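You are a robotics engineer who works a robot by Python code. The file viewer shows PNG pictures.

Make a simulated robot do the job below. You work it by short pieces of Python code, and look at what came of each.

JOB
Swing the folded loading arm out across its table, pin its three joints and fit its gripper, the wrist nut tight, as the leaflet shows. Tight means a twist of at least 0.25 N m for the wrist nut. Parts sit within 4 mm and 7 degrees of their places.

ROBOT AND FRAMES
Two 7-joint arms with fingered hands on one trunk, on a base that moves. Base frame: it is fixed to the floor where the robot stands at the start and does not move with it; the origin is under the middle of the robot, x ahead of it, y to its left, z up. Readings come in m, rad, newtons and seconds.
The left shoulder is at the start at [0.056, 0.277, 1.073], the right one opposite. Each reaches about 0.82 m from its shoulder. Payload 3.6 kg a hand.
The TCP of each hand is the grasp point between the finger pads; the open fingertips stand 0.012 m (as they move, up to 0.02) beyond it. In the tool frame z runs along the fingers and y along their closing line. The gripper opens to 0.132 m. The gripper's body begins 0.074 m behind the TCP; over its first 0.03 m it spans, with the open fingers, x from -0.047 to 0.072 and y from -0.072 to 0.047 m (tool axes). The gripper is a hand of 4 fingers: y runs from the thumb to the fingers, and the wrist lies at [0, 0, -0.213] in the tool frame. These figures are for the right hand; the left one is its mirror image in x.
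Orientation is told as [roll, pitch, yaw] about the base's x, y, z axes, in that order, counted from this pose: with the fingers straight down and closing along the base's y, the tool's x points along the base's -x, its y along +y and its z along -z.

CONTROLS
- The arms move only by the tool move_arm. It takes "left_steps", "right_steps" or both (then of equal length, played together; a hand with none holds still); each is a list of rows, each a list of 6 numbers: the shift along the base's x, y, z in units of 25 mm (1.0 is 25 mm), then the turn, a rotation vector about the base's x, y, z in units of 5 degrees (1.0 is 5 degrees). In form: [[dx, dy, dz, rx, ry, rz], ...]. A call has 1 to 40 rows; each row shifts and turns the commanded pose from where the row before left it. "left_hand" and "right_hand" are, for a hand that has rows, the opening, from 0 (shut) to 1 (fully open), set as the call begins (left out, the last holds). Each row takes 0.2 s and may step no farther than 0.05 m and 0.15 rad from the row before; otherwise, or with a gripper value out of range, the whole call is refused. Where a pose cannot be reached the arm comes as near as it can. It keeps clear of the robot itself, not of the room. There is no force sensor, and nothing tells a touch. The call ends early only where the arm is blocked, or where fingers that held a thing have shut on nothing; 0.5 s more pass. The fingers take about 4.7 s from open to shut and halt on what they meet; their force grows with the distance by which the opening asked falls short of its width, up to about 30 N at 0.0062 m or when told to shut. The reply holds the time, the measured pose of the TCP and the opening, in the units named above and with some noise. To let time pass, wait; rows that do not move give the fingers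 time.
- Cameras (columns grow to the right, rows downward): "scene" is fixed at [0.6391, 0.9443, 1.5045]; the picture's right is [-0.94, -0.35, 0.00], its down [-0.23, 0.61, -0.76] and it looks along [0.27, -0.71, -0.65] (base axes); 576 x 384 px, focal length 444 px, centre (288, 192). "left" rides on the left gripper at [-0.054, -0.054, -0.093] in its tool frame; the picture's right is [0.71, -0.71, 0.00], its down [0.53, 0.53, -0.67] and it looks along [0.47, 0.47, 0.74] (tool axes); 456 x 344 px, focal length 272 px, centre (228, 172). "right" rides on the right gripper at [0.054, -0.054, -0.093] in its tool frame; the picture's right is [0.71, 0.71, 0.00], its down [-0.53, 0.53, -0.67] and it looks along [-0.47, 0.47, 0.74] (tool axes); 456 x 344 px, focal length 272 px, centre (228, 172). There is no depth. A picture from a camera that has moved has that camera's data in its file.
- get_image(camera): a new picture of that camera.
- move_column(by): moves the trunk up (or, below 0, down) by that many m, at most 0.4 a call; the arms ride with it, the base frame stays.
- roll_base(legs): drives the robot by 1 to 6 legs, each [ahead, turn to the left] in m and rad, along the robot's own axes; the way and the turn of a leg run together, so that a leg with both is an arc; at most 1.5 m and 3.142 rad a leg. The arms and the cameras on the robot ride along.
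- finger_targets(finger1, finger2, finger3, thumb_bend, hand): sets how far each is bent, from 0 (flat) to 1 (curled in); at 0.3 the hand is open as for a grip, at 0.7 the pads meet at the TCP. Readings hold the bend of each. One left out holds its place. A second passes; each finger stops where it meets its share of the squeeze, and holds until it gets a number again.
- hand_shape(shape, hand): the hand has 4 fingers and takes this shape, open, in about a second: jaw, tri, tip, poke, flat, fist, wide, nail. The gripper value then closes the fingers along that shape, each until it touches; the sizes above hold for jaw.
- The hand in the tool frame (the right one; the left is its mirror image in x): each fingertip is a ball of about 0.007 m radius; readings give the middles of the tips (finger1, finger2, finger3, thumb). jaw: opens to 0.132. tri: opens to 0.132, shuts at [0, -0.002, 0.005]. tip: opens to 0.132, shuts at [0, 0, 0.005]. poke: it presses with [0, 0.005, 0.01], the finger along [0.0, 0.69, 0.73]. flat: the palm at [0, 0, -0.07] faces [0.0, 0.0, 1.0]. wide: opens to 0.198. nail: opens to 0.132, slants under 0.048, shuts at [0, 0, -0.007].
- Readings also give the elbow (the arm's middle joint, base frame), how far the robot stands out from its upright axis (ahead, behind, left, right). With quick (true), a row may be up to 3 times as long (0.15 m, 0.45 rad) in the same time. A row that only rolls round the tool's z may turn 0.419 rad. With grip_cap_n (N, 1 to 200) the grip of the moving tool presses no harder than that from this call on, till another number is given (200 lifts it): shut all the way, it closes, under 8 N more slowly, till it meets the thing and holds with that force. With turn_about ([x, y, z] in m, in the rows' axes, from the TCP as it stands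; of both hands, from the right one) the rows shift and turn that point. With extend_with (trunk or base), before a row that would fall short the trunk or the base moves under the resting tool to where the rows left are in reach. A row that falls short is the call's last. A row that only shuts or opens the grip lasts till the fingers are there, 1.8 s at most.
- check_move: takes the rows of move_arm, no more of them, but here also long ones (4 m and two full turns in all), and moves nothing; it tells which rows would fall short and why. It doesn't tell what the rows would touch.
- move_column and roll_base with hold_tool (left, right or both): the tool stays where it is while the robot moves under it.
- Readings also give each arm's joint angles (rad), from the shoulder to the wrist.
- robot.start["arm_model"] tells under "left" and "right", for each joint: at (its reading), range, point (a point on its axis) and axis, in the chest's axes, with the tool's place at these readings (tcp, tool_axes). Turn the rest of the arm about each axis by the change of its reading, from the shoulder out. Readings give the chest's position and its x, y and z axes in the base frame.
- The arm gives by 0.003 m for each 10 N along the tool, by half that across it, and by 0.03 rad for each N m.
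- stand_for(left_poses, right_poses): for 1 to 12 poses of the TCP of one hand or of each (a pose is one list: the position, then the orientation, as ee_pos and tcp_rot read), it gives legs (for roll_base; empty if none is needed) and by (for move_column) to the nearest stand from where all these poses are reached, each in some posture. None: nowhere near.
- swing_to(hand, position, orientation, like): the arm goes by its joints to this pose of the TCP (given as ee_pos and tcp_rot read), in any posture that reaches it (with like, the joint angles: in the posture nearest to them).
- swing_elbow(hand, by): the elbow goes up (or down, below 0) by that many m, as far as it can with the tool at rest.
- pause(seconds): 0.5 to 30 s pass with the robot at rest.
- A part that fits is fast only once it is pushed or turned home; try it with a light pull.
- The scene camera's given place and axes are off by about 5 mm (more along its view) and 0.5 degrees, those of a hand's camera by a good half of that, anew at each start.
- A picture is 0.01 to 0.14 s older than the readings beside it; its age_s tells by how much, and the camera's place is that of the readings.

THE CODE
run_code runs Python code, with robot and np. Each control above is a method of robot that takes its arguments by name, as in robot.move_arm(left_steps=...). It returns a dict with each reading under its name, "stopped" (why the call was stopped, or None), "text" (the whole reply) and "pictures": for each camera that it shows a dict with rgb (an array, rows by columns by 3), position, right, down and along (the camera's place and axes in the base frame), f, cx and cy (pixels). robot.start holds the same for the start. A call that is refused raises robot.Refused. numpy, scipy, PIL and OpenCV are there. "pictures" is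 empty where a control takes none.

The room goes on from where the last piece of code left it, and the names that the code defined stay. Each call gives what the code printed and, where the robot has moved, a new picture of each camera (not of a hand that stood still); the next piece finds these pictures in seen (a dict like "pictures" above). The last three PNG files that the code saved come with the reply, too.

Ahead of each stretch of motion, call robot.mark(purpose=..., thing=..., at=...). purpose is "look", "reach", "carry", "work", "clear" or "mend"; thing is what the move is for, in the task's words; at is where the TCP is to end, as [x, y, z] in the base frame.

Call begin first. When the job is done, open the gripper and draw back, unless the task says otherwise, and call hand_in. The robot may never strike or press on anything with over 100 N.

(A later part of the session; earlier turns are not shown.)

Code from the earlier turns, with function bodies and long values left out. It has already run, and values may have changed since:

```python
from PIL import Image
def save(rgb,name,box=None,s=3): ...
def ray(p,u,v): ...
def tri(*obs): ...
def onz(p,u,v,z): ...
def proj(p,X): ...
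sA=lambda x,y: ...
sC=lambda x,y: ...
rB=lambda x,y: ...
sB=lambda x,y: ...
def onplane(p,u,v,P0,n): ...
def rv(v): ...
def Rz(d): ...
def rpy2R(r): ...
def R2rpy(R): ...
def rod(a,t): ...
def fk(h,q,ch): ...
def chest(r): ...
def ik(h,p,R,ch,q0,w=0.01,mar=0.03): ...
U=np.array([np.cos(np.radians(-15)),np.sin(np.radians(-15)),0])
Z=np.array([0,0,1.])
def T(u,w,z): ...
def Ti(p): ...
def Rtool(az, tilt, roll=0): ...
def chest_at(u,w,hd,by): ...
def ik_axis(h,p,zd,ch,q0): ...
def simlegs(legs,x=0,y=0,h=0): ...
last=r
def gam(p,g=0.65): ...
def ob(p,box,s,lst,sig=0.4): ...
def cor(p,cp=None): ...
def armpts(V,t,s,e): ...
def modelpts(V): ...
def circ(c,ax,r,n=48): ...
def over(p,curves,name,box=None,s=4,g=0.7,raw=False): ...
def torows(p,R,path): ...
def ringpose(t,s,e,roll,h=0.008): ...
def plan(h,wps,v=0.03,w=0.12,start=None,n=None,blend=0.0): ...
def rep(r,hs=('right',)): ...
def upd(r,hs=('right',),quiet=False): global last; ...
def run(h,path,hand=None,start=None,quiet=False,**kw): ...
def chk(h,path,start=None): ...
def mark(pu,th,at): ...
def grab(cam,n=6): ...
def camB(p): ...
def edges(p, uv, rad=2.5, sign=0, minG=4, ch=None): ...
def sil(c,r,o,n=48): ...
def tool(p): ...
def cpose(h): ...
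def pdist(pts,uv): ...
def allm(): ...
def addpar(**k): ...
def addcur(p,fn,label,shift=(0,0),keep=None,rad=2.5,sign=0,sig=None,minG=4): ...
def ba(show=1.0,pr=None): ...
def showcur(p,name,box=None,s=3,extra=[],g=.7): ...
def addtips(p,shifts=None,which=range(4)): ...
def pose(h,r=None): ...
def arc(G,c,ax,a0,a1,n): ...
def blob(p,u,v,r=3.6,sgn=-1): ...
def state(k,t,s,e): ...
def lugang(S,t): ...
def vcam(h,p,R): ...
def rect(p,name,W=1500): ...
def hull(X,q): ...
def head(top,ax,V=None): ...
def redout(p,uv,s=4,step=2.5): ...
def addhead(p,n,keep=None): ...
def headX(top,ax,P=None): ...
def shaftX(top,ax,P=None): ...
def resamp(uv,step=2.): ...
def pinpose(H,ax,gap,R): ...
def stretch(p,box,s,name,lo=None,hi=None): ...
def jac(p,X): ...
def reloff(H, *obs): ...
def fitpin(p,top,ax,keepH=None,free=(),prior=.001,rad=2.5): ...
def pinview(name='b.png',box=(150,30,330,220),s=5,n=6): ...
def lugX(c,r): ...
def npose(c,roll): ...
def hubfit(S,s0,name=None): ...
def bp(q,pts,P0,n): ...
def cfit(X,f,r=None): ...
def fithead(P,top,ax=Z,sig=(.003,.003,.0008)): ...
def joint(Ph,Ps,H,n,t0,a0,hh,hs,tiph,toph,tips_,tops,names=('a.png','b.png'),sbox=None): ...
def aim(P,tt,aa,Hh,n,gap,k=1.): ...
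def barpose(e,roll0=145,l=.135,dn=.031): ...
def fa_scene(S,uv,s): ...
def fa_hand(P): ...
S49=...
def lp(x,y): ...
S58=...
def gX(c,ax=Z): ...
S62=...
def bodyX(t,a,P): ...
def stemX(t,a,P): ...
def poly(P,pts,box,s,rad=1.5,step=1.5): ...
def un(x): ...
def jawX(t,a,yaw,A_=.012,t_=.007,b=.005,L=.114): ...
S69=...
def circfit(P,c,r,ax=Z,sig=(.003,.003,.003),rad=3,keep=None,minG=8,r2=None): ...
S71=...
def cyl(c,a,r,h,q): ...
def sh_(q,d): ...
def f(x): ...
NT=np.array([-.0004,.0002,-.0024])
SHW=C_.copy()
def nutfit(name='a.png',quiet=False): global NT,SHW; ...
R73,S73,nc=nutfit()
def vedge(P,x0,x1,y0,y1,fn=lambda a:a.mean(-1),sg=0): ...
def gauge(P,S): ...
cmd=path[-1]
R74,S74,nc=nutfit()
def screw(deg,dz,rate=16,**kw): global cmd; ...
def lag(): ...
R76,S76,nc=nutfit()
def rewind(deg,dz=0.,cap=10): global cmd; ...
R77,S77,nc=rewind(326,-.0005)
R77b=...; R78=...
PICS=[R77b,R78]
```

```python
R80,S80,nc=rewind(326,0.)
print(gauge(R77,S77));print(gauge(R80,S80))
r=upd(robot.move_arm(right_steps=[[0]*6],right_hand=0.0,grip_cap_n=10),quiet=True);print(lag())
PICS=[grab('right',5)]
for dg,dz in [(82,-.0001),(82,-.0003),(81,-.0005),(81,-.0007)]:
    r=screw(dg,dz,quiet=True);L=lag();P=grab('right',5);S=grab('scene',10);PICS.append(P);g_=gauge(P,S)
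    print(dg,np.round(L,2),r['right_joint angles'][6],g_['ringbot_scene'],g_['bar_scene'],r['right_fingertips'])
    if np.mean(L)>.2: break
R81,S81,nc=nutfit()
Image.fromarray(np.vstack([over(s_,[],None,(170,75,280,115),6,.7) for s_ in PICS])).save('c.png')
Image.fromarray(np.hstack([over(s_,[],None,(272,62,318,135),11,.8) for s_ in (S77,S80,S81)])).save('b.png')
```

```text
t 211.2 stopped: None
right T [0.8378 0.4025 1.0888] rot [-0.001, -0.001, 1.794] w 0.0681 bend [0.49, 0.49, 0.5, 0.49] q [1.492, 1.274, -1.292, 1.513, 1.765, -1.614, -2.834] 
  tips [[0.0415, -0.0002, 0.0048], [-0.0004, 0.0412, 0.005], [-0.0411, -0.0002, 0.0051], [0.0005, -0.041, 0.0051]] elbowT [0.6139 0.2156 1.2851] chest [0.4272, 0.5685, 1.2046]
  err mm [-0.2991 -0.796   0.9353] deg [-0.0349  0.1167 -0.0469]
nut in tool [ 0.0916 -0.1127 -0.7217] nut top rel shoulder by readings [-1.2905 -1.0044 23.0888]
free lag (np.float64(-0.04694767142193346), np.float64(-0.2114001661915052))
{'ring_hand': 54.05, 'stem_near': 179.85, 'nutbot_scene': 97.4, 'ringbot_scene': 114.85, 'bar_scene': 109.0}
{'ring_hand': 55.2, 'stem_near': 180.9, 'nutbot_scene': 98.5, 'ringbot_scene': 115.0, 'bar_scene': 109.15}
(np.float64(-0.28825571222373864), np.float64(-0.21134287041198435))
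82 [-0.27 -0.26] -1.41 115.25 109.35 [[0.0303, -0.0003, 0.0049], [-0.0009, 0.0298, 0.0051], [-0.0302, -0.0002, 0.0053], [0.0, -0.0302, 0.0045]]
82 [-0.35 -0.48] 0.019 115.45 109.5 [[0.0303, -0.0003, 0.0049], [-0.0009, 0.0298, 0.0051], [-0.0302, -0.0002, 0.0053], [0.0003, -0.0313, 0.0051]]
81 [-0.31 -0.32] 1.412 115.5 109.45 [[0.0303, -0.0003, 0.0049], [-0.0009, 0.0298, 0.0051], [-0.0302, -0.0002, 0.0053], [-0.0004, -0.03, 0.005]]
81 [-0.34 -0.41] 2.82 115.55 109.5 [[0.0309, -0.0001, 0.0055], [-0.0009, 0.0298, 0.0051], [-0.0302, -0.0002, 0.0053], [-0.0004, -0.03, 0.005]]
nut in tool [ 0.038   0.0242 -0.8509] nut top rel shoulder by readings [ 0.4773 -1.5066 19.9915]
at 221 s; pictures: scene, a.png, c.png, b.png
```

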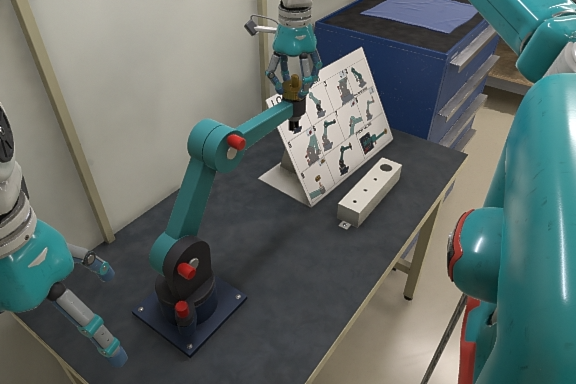

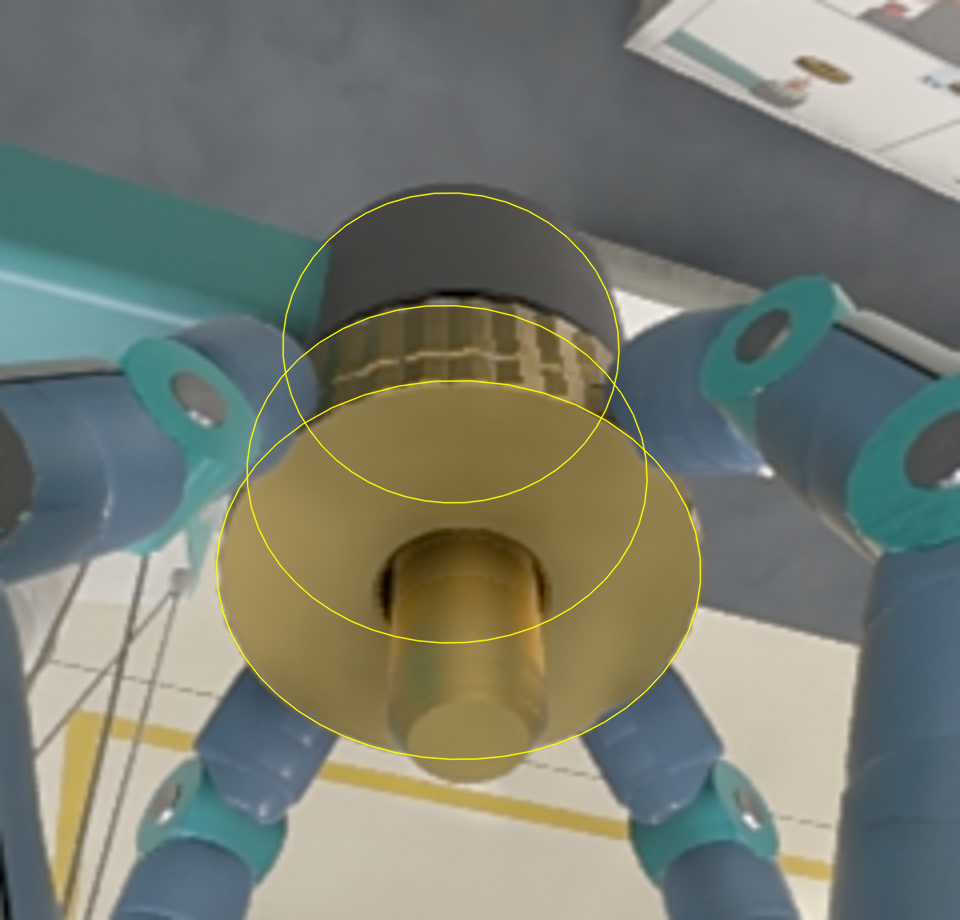

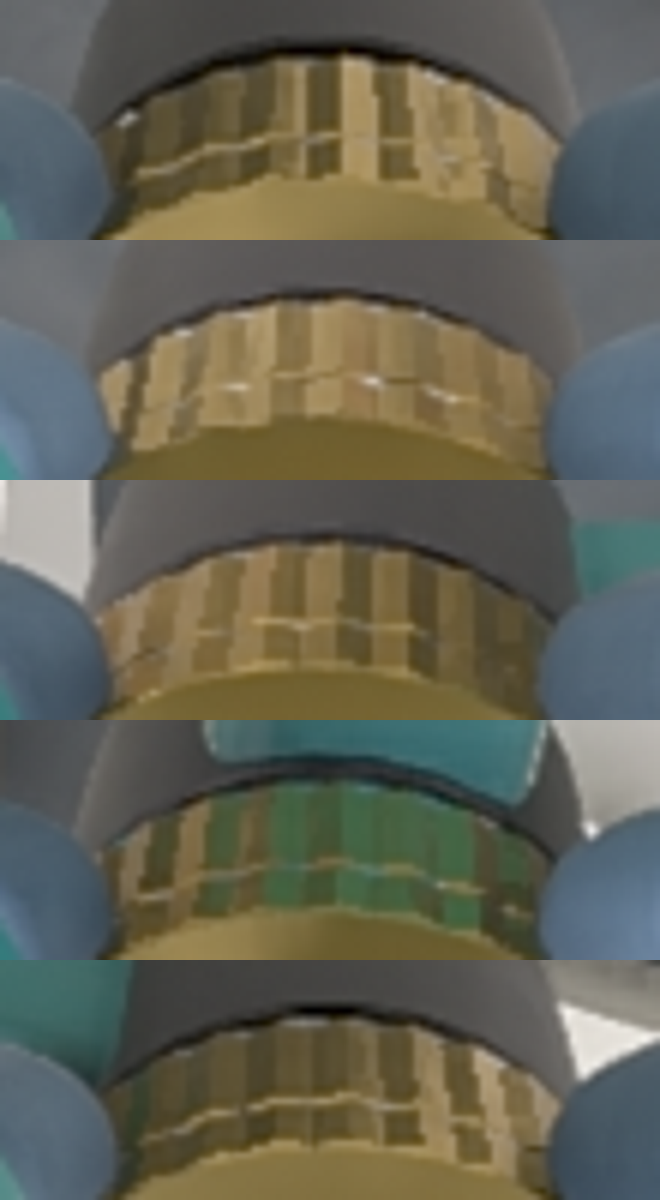

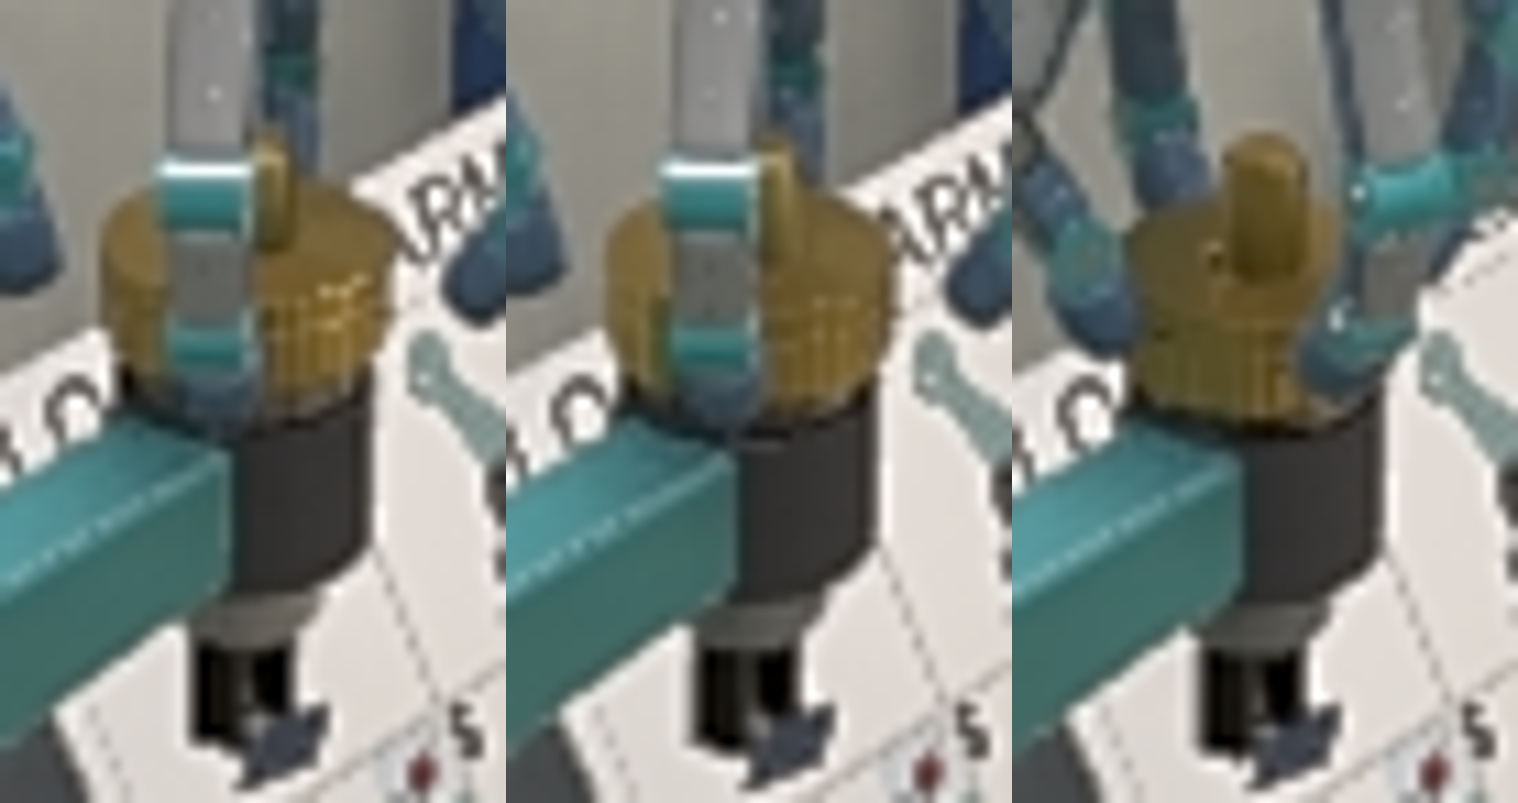

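```python
print([(vedge(s_,301,303,108,119,sg=1),vedge(s_,266,269,102,114,lambda a:a[...,1]-a[...,0],1)) for s_ in (S49,S58,S62,S69,S71,S73)])
R82,S82,nc=rewind(326,-.0008)
print(gauge(R82,S82))
r=upd(robot.move_arm(right_steps=[[0]*6],right_hand=0.0,grip_cap_n=10),quiet=True);print(lag())
PICS=[grab('right',5)];done=0
for dg,dz in [(66,.0005),(65,.0001),(65,-.0002),(65,-.0003),(65,-.0004)]:
    r=screw(dg,dz,quiet=True);L=lag();P=grab('right',5);S=grab('scene',10);PICS.append(P);g_=gauge(P,S);done+=dg
    print(done,np.round(L,2),r['right_joint angles'][6],g_['ringbot_scene'],g_['bar_scene'],r['right_fingertips'])
    if np.mean(L)>.15 or r['stopped']: break
R83,S83,nc=nutfit()
Image.fromarray(np.vstack([over(s_,[],None,(170,75,280,115),6,.7) for s_ in PICS])).save('c.png')
Image.fromarray(np.hstack([over(s_,[],None,(272,62,318,135),11,.8) for s_ in (S80,S82,S83)])).save('b.png')
```

```text
[(113.95, 108.35), (113.6, 108.1), (113.6, 108.2), (114.15, 108.6), (114.2, 108.8), (114.45, 108.75)]
t 226.0 stopped: None
right T [0.8377 0.4022 1.0874] rot [0.004, 0.001, 1.793] w 0.068 bend [0.49, 0.49, 0.49, 0.49] q [1.492, 1.271, -1.299, 1.511, 1.765, -1.609, -2.833] 
  tips [[0.0413, 0.0006, 0.0051], [-0.0006, 0.0409, 0.0065], [-0.0407, 0.0002, 0.0049], [0.0009, -0.0409, 0.0051]] elbowT [0.617  0.2175 1.2852] chest [0.4268, 0.5674, 1.2063]
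  err mm [ 0.028  -1.4988  0.8713] deg [-0.1371  0.1762 -0.2864]
nut in tool [-0.1082  0.0115 -0.5146] nut top rel shoulder by readings [-1.1662 -1.588  20.4179]
free lag (np.float64(-0.28638077576894644), np.float64(-0.26878154399015053))
{'ring_hand': 56.55, 'stem_near': 183.25, 'nutbot_scene': 99.6, 'ringbot_scene': 115.5, 'bar_scene': 109.45}
(np.float64(-0.4491656039417167), np.float64(-0.4404104775967989))
66 [-0.28 -0.39] -1.689 115.8 109.65 [[0.0301, -0.0009, 0.0055], [-0.0003, 0.0302, 0.0054], [-0.0305, 0.0001, 0.0054], [0.0, -0.0302, 0.0052]]
131 [-0.45 -0.48] -0.559 115.55 109.6 [[0.0301, -0.0009, 0.0055], [-0.0003, 0.0302, 0.0054], [-0.0305, 0.0001, 0.0054], [0.0, -0.0302, 0.0052]]
196 [-0.59 -0.68] 0.574 115.55 109.6 [[0.0301, -0.0009, 0.0055], [0.0002, 0.0313, 0.0048], [-0.0307, 0.0008, 0.0046], [0.0, -0.0302, 0.0052]]
261 [ 0.01 -0.14] 1.689 115.55 109.75 [[0.0301, -0.0009, 0.0055], [0.0003, 0.0299, 0.0061], [-0.0315, -0.0003, 0.0045], [0.0, -0.0302, 0.0052]]
326 [-0.16 -0.12] 2.82 115.55 109.5 [[0.0301, -0.0009, 0.0055], [0.0003, 0.0299, 0.0061], [-0.0307, 0.0, 0.0052], [-0.0004, -0.0307, 0.0046]]
nut in tool [-0.2761 -0.214   0.4618] nut top rel shoulder by readings [-0.6072 -0.8401 17.9333]
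at 237 s; pictures: scene, a.png, c.png, b.png
```

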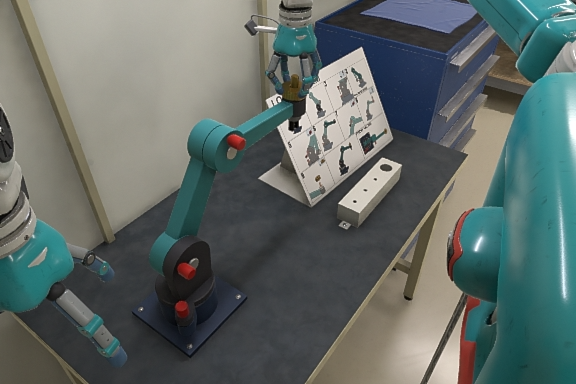

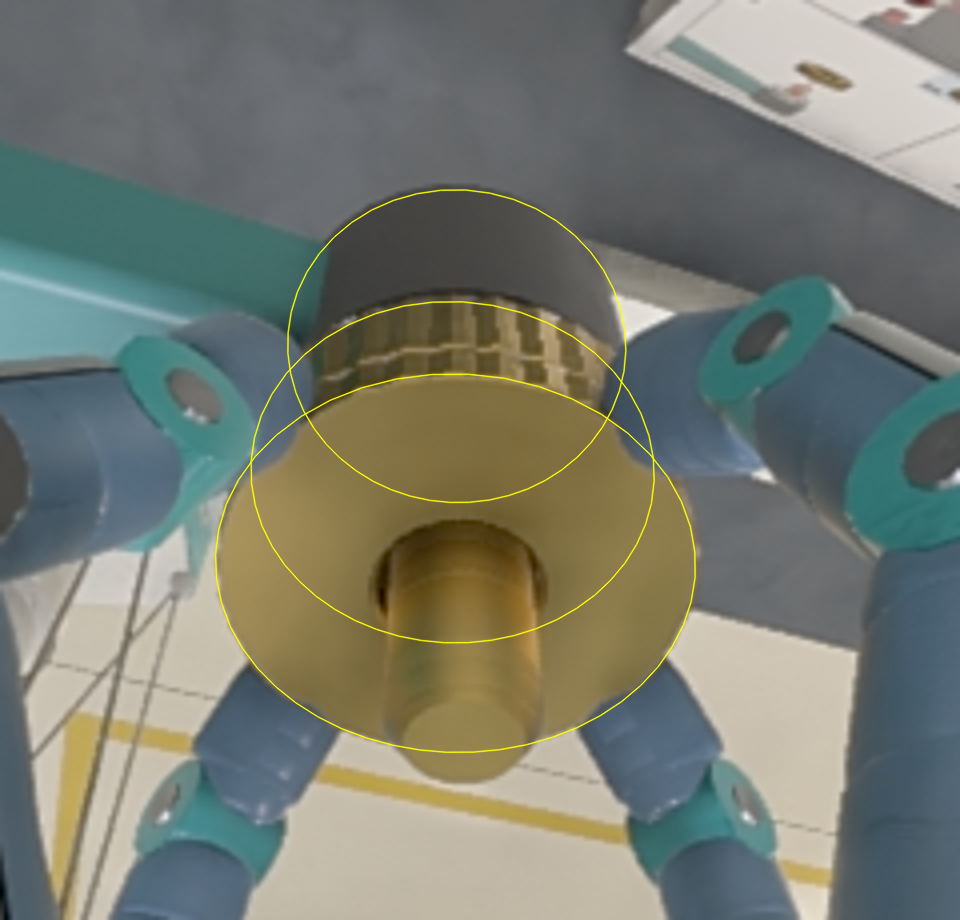

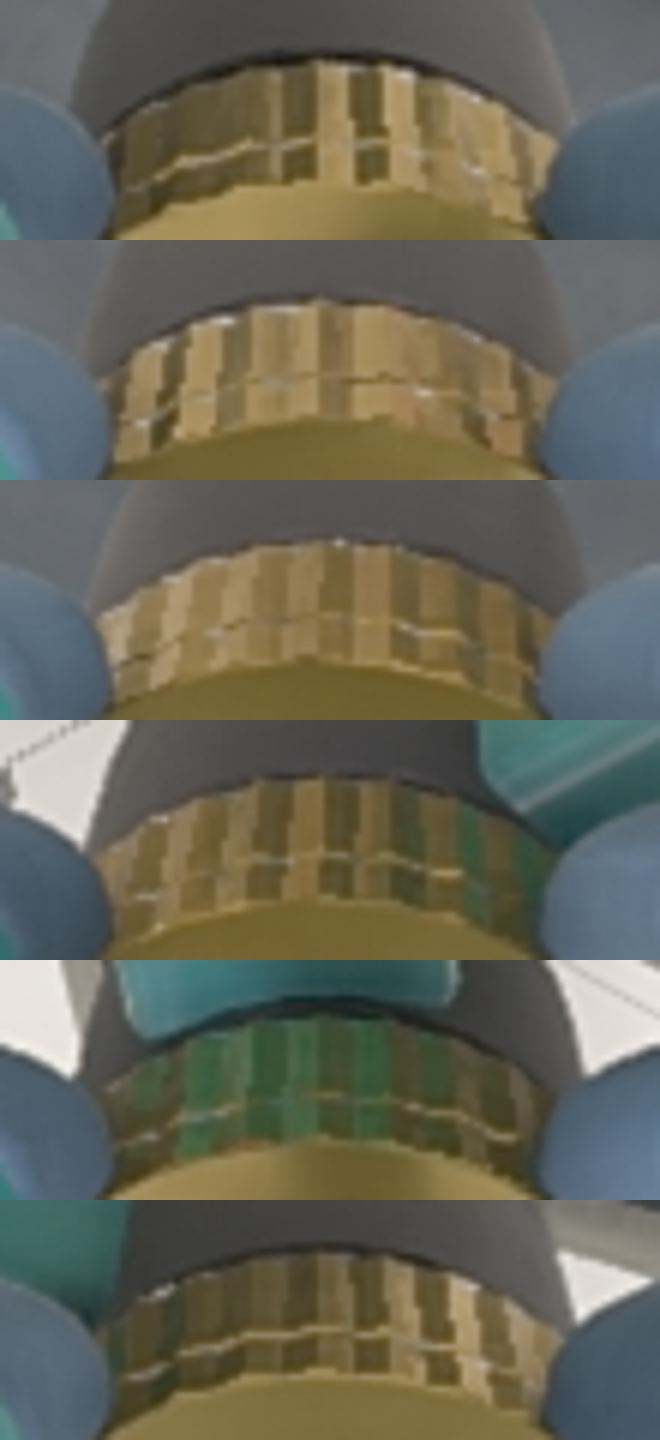

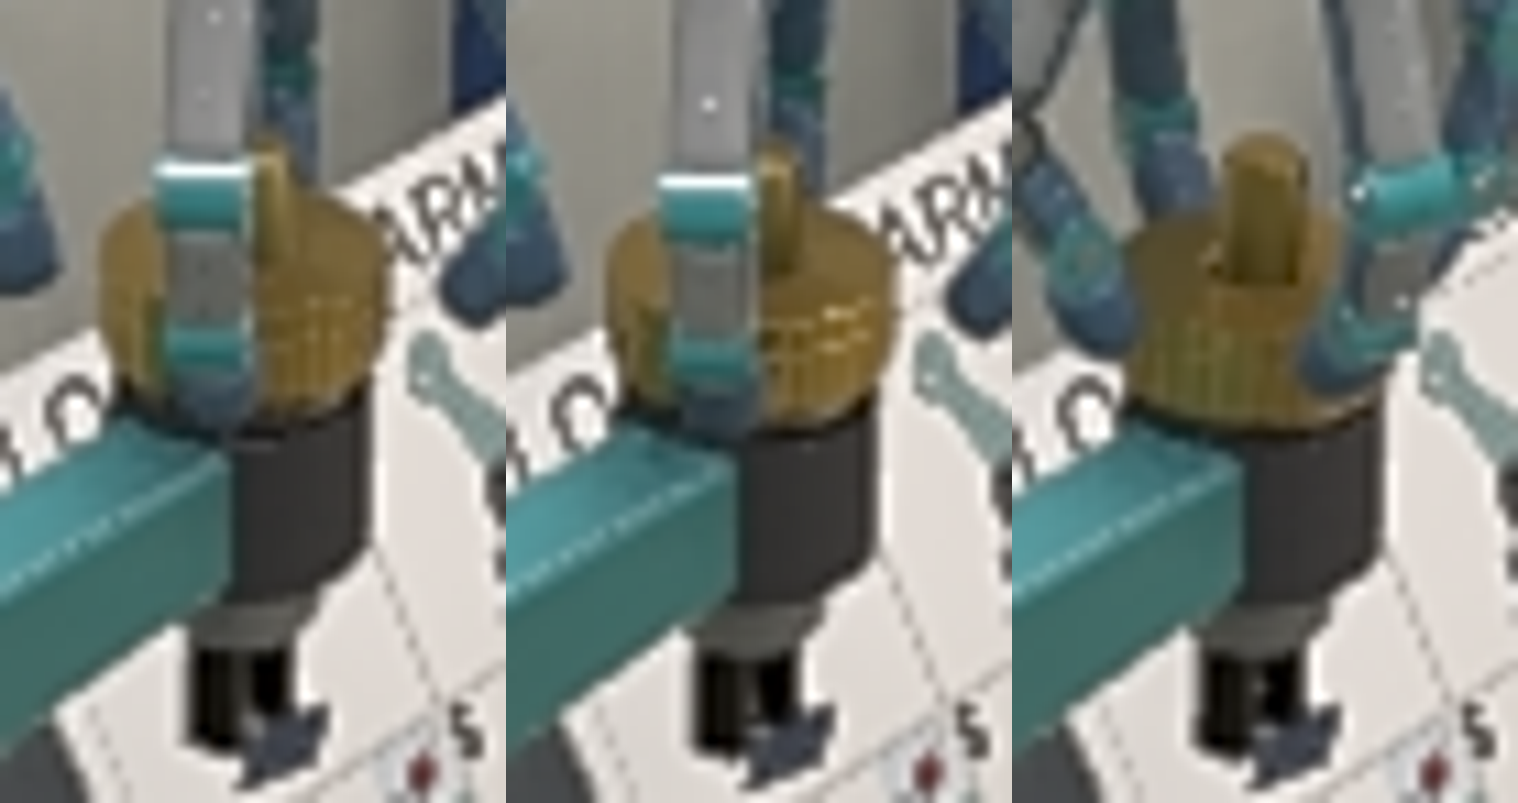

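```python
print([round(hubfit(s_,54.7)[0],2) for s_ in (S49,S58,S69,S73,S77,S80,S82,S83)])
R84,S84,nc=rewind(326,-.0018)
print(gauge(R84,S84))
r=upd(robot.move_arm(right_steps=[[0]*6],right_hand=0.0,grip_cap_n=10),quiet=True);print(lag())
PICS=[grab('right',5)];done=0
for dg,dz in [(50,.0006),(55,.0001),(55,-.0001),(55,-.0002),(55,-.0003),(56,-.0003)]:
    r=screw(dg,dz,quiet=True);L=lag();P=grab('right',5);S=grab('scene',10);PICS.append(P);g_=gauge(P,S);done+=dg
    print(done,np.round(L,2),r['right_joint angles'][6],g_['ringbot_scene'],g_['bar_scene'],r['right_fingertips'])
    if np.mean(L)>.1 or r['stopped']: break
R85,S85,nc=nutfit()
Image.fromarray(np.vstack([over(s_,[],None,(170,75,280,115),6,.7) for s_ in PICS])).save('c.png')
Image.fromarray(np.hstack([over(s_,[],None,(272,62,318,135),11,.8) for s_ in (S82,S84,S85)])).save('b.png')
```

```text
[np.float64(54.78), np.float64(54.86), np.float64(54.7), np.float64(54.68), np.float64(54.68), np.float64(54.72), np.float64(54.72), np.float64(54.72)]
t 242.5 stopped: None
right T [0.8393 0.4027 1.0867] rot [0.005, 0.001, 1.79] w 0.0682 bend [0.49, 0.49, 0.5, 0.49] q [1.484, 1.267, -1.286, 1.511, 1.758, -1.616, -2.827] 
  tips [[0.0409, 0.0005, 0.0049], [0.0006, 0.0417, 0.0053], [-0.0403, -0.0005, 0.0049], [0.0003, -0.0412, 0.0049]] elbowT [0.6173 0.2184 1.2855] chest [0.4272, 0.5669, 1.2053]
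  err mm [-0.8576 -0.8645  0.554 ] deg [-0.1799  0.254  -0.3533]
nut in tool [-0.0748  0.4815  0.4357] nut top rel shoulder by readings [-2.456  -1.2039 17.0528]
free lag (np.float64(-0.3533023461128777), np.float64(-0.4406969564943593))
{'ring_hand': 57.05, 'stem_near': 185.05, 'nutbot_scene': 100.3, 'ringbot_scene': 115.5, 'bar_scene': 109.6}
(np.float64(-0.3004188546961776), np.float64(-0.4406969564943593))
50 [-0.33 -0.35] -1.958 115.85 109.8 [[0.0306, 0.0, 0.0051], [0.0007, 0.031, 0.0047], [-0.0299, 0.0, 0.0051], [0.0003, -0.0303, 0.004]]
105 [-0.09 -0.06] -1.012 116.15 110.0 [[0.0318, -0.0004, 0.0049], [0.0007, 0.031, 0.0047], [-0.0299, 0.0, 0.0051], [-0.0004, -0.031, 0.005]]
160 [0.64 0.74] -0.066 116.9 110.5 [[0.0318, -0.0004, 0.0049], [0.0002, 0.0297, 0.005], [-0.0299, 0.0, 0.0051], [-0.0001, -0.0322, 0.0055]]
nut in tool [-0.0372 -0.4777  1.5004] nut top rel shoulder by readings [-1.6675  0.0835 18.316 ]
at 249 s; pictures: scene, right, a.png, c.png, b.png
```

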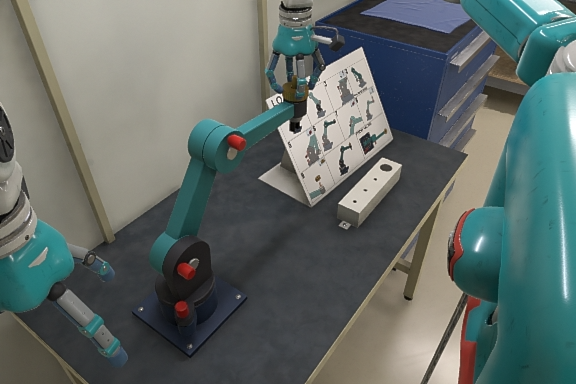

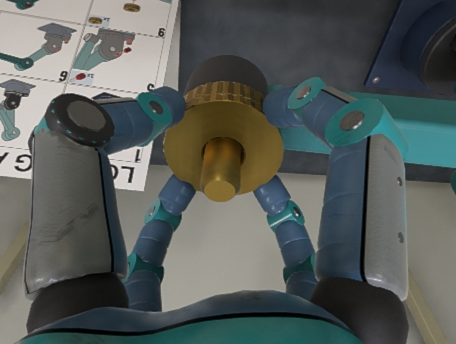

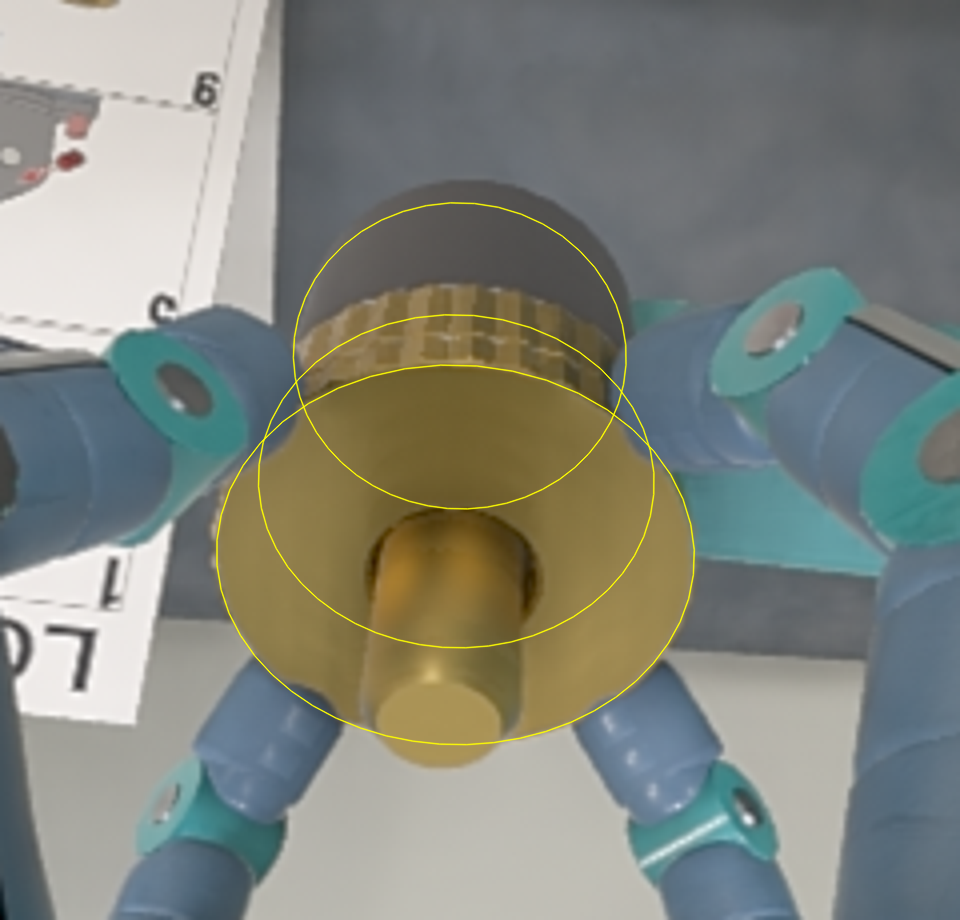

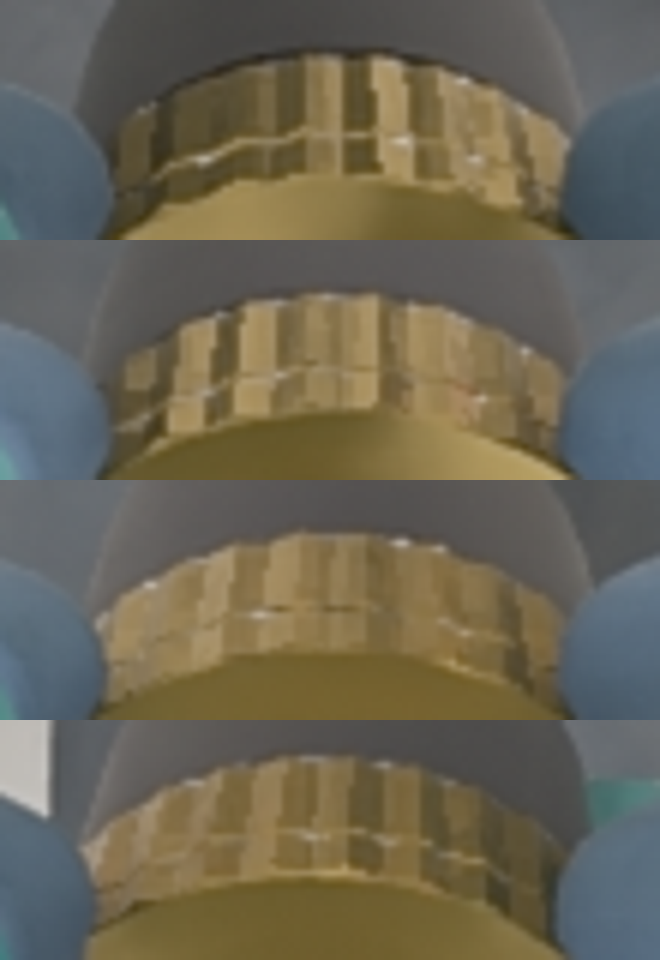

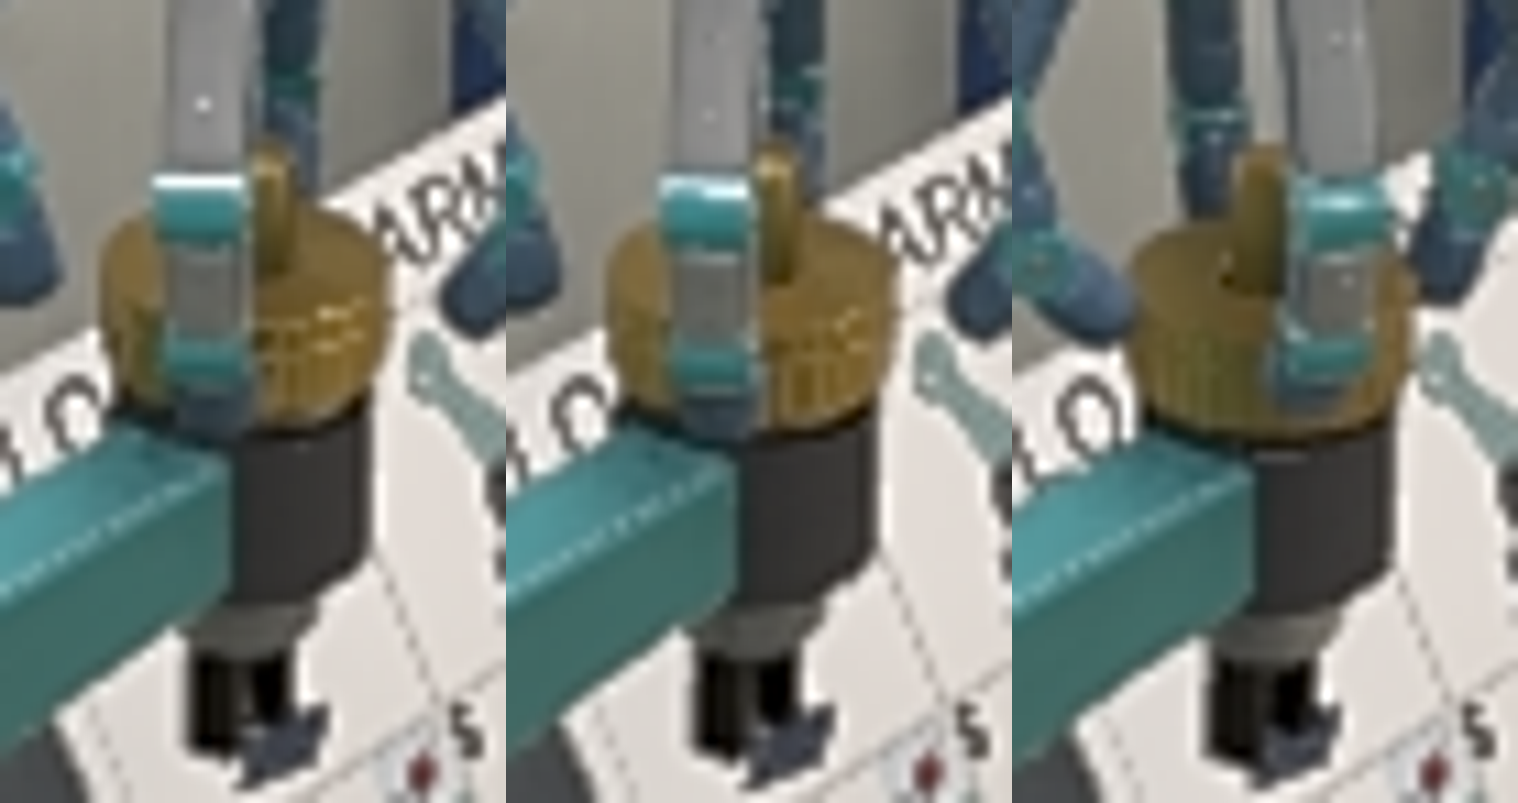

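```python
S=grab('scene',6); P=grab('right',4)
save(gam(S,0.8),'s.png',None,2)
save(gam(P,0.8),'p.png',None,2)
print(Ti(cmd[0]), Ti(pose('right')[0]))
```

```text
[0.8385 0.402  1.084 ] [0.8382 0.4027 1.0863]
at 249 s; pictures: s.png, p.png
```

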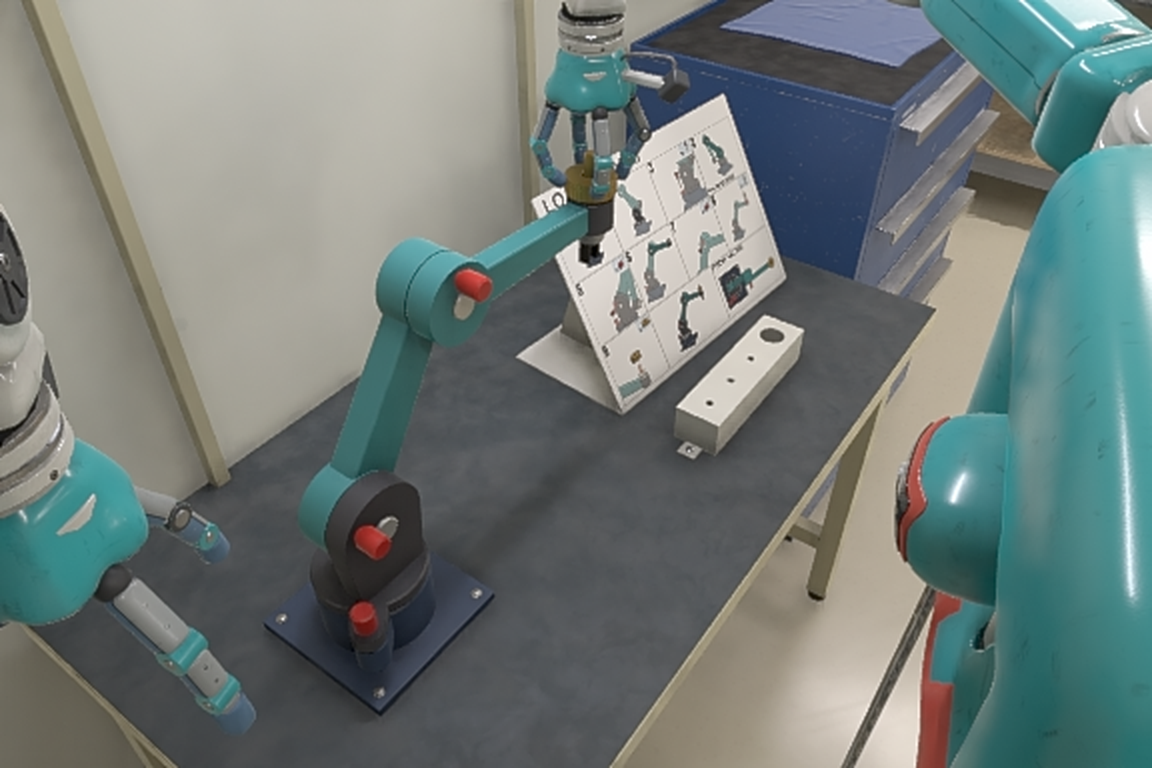

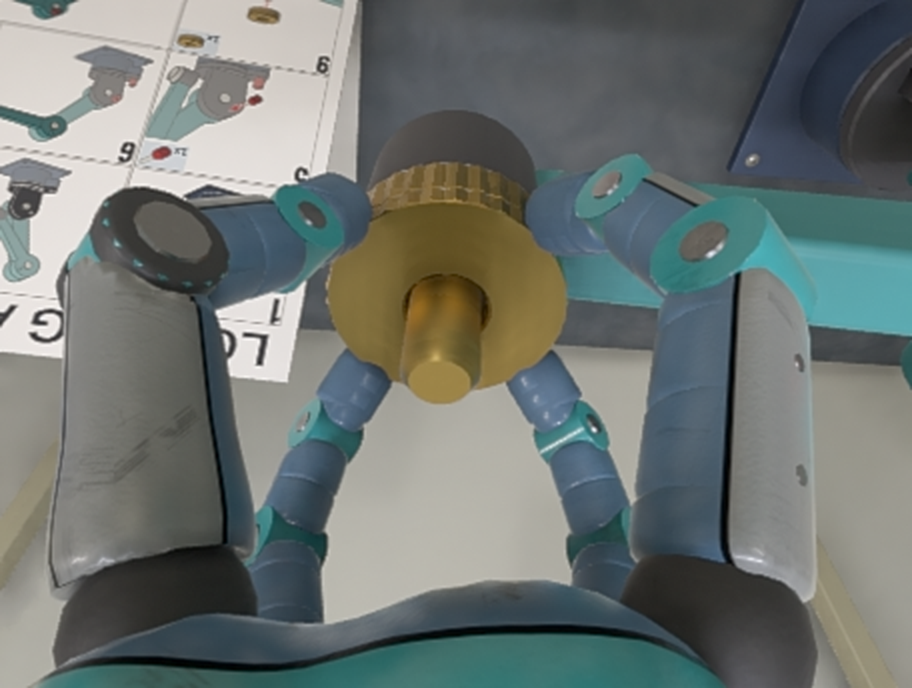

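```python
print(lag()); print(gauge(P,S))
print({k:(v if k not in('text','pictures') else None) for k,v in last.items()})
save(gam(S,0.7),'s.png',(255,60,335,145),10)
```

```text
(np.float64(0.635770659380959), np.float64(0.7362576506215373))
{'ring_hand': 55.1, 'stem_near': 201.6, 'nutbot_scene': 92.75, 'ringbot_scene': 116.9, 'bar_scene': 110.5}
{'stopped': None, 'text': None, 'time': 249.0, 'left_ee_pos': [0.9306, 0.7965, 1.1299], 'left_tcp_rot': [0.0, 0.002, -0.028], 'left_gripper_width': 0.1319, 'left_shape': 'jaw', 'left_bend': [0.3, 0.3, 0.3, 0.3], 'left_fingertips': [[-0.0732, -0.0001, 0.0054], [-0.0002, 0.073, 0.0046], [0.0728, 0.0002, 0.0049], [-0.0001, -0.0733, 0.0051]], 'left_joint angles': [1.456, 0.942, -0.955, 1.529, -1.499, 1.873, -0.665], 'left_elbow': [0.7426, 1.0013, 1.2554], 'right_ee_pos': [0.9127, 0.173, 1.0856], 'right_tcp_rot': [-0.005, 0.005, -0.982], 'right_gripper_width': 0.0498, 'right_shape': 'jaw', 'right_bend': [0.55, 0.56, 0.56, 0.55], 'right_fingertips': [[0.0318, -0.0004, 0.0049], [0.0002, 0.0297, 0.005], [-0.0299, 0.0, 0.0051], [-0.0001, -0.0322, 0.0055]], 'right_joint angles': [1.578, 1.283, -1.435, 1.517, 1.82, -1.55, -0.066], 'right_elbow': [0.6495, 0.0545, 1.3003], "right joints allow a turn about the tool's z of": [3.142, -2.967], 'trunk travel left (down, up)': [-0.483, 0.193], 'robot x, y, heading': [0.4196, 0.5671, -0.027], 'stands out': [0.581, 0.25, 0.514, 0.58], 'chest position': [0.427, 0.5671, 1.2058], 'chest axes': [[0.9995, -0.0295, -0.0138], [0.0295, 0.9996, 0.0002], [0.0138, -0.0006, 0.9999]], 'pictures': None}
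at 249 s; pictures: s.png
```

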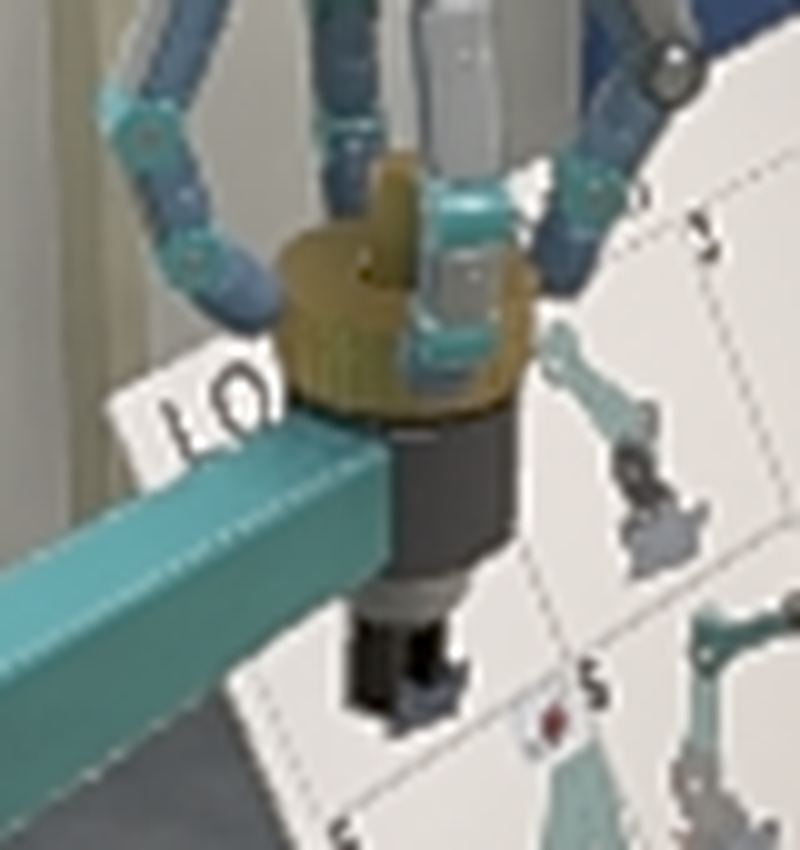

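```python
P0,S0=P,S
tgt=cmd[0]+Z*0.007+U*0.002
mark('work','wrist nut',tgt)
path=[(cmd[0]+(tgt-cmd[0])*k,cmd[1]) for k in (.2,.5,.8,1.)]
r=run('right',path,start=cmd);cmd=path[-1]
S=grab('scene',12); P=grab('right',6)
print(lag(),gauge(P,S),r['right_fingertips'],r['right_gripper_width'])
save(gam(S,0.7),'s.png',(255,60,335,145),10)
save(gam(P,0.8),'p.png',None,2)
```

```text
t 250.3 stopped: None
right T [0.8399 0.4025 1.0891] rot [-0.005, 0.006, -0.992] w 0.0494 bend [0.54, 0.56, 0.57, 0.55] q [1.581, 1.279, -1.431, 1.503, 1.822, -1.559, -0.068] 
  tips [[0.0331, 0.0002, 0.0048], [0.0002, 0.0297, 0.005], [-0.0292, -0.0003, 0.0046], [-0.0006, -0.0308, 0.0058]] elbowT [0.6152 0.2206 1.2999] chest [0.4273, 0.5665, 1.2055]
  err mm [-1.4639 -1.3644 -2.1664] deg [0.0241 0.2774 0.2113]
(np.float64(0.21133838232742894), np.float64(0.16344533323549126)) {'ring_hand': 52.95, 'stem_near': 196.85, 'nutbot_scene': 91.15, 'ringbot_scene': 116.1, 'bar_scene': 110.05} [[0.0331, 0.0002, 0.0048], [0.0002, 0.0297, 0.005], [-0.0292, -0.0003, 0.0046], [-0.0006, -0.0308, 0.0058]] 0.0494
at 250 s; pictures: scene, s.png, p.png
```

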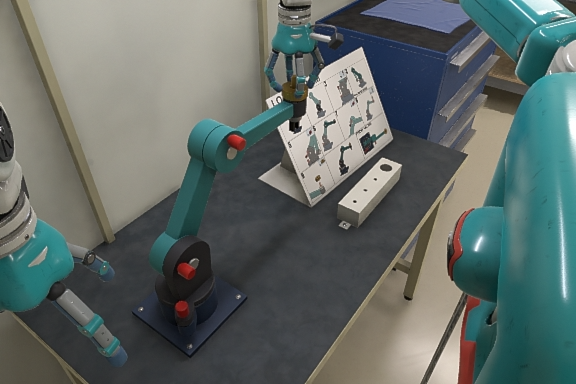

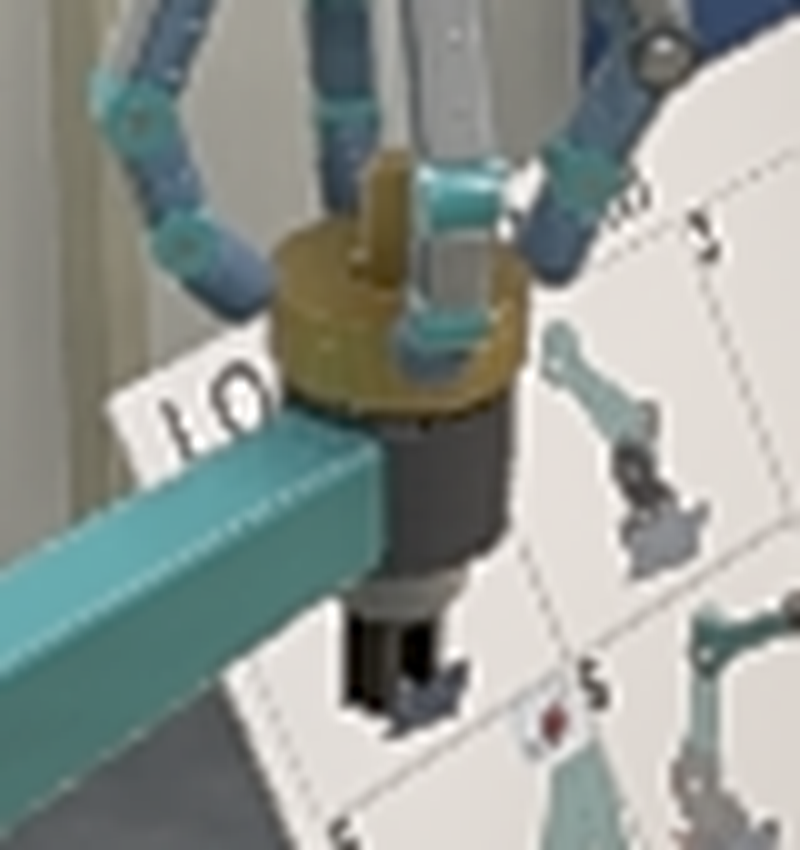

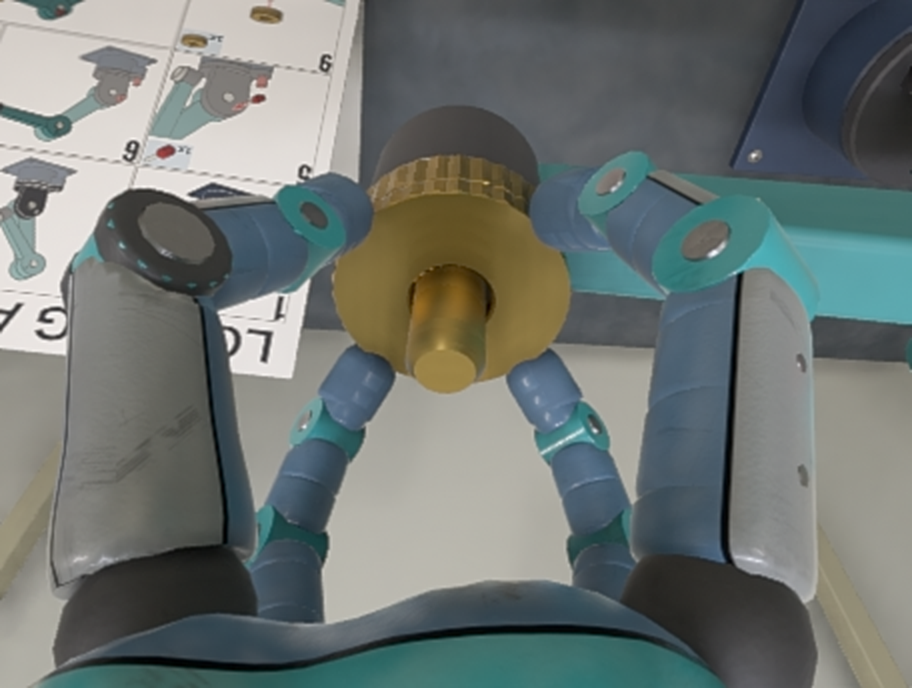

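```python
print(NT, Ti(SHW))
NT=NT+np.array([0,0,0.002])
P,S,nc=nutfit()
print(Ti(nc), Ti(pose('right')[0]), Ti(cmd[0]))
```

```text
[-0.     -0.0005  0.0015] [0.8396 0.4022 1.0665]
nut in tool [ 1.243  -0.5524  3.2874] nut top rel shoulder by readings [-1.91   -1.1275 19.0847]
[0.8377 0.4011 1.0856] [0.839  0.4007 1.0888] [0.8405 0.402  1.091 ]
at 250 s; pictures: a.png, b.png
```

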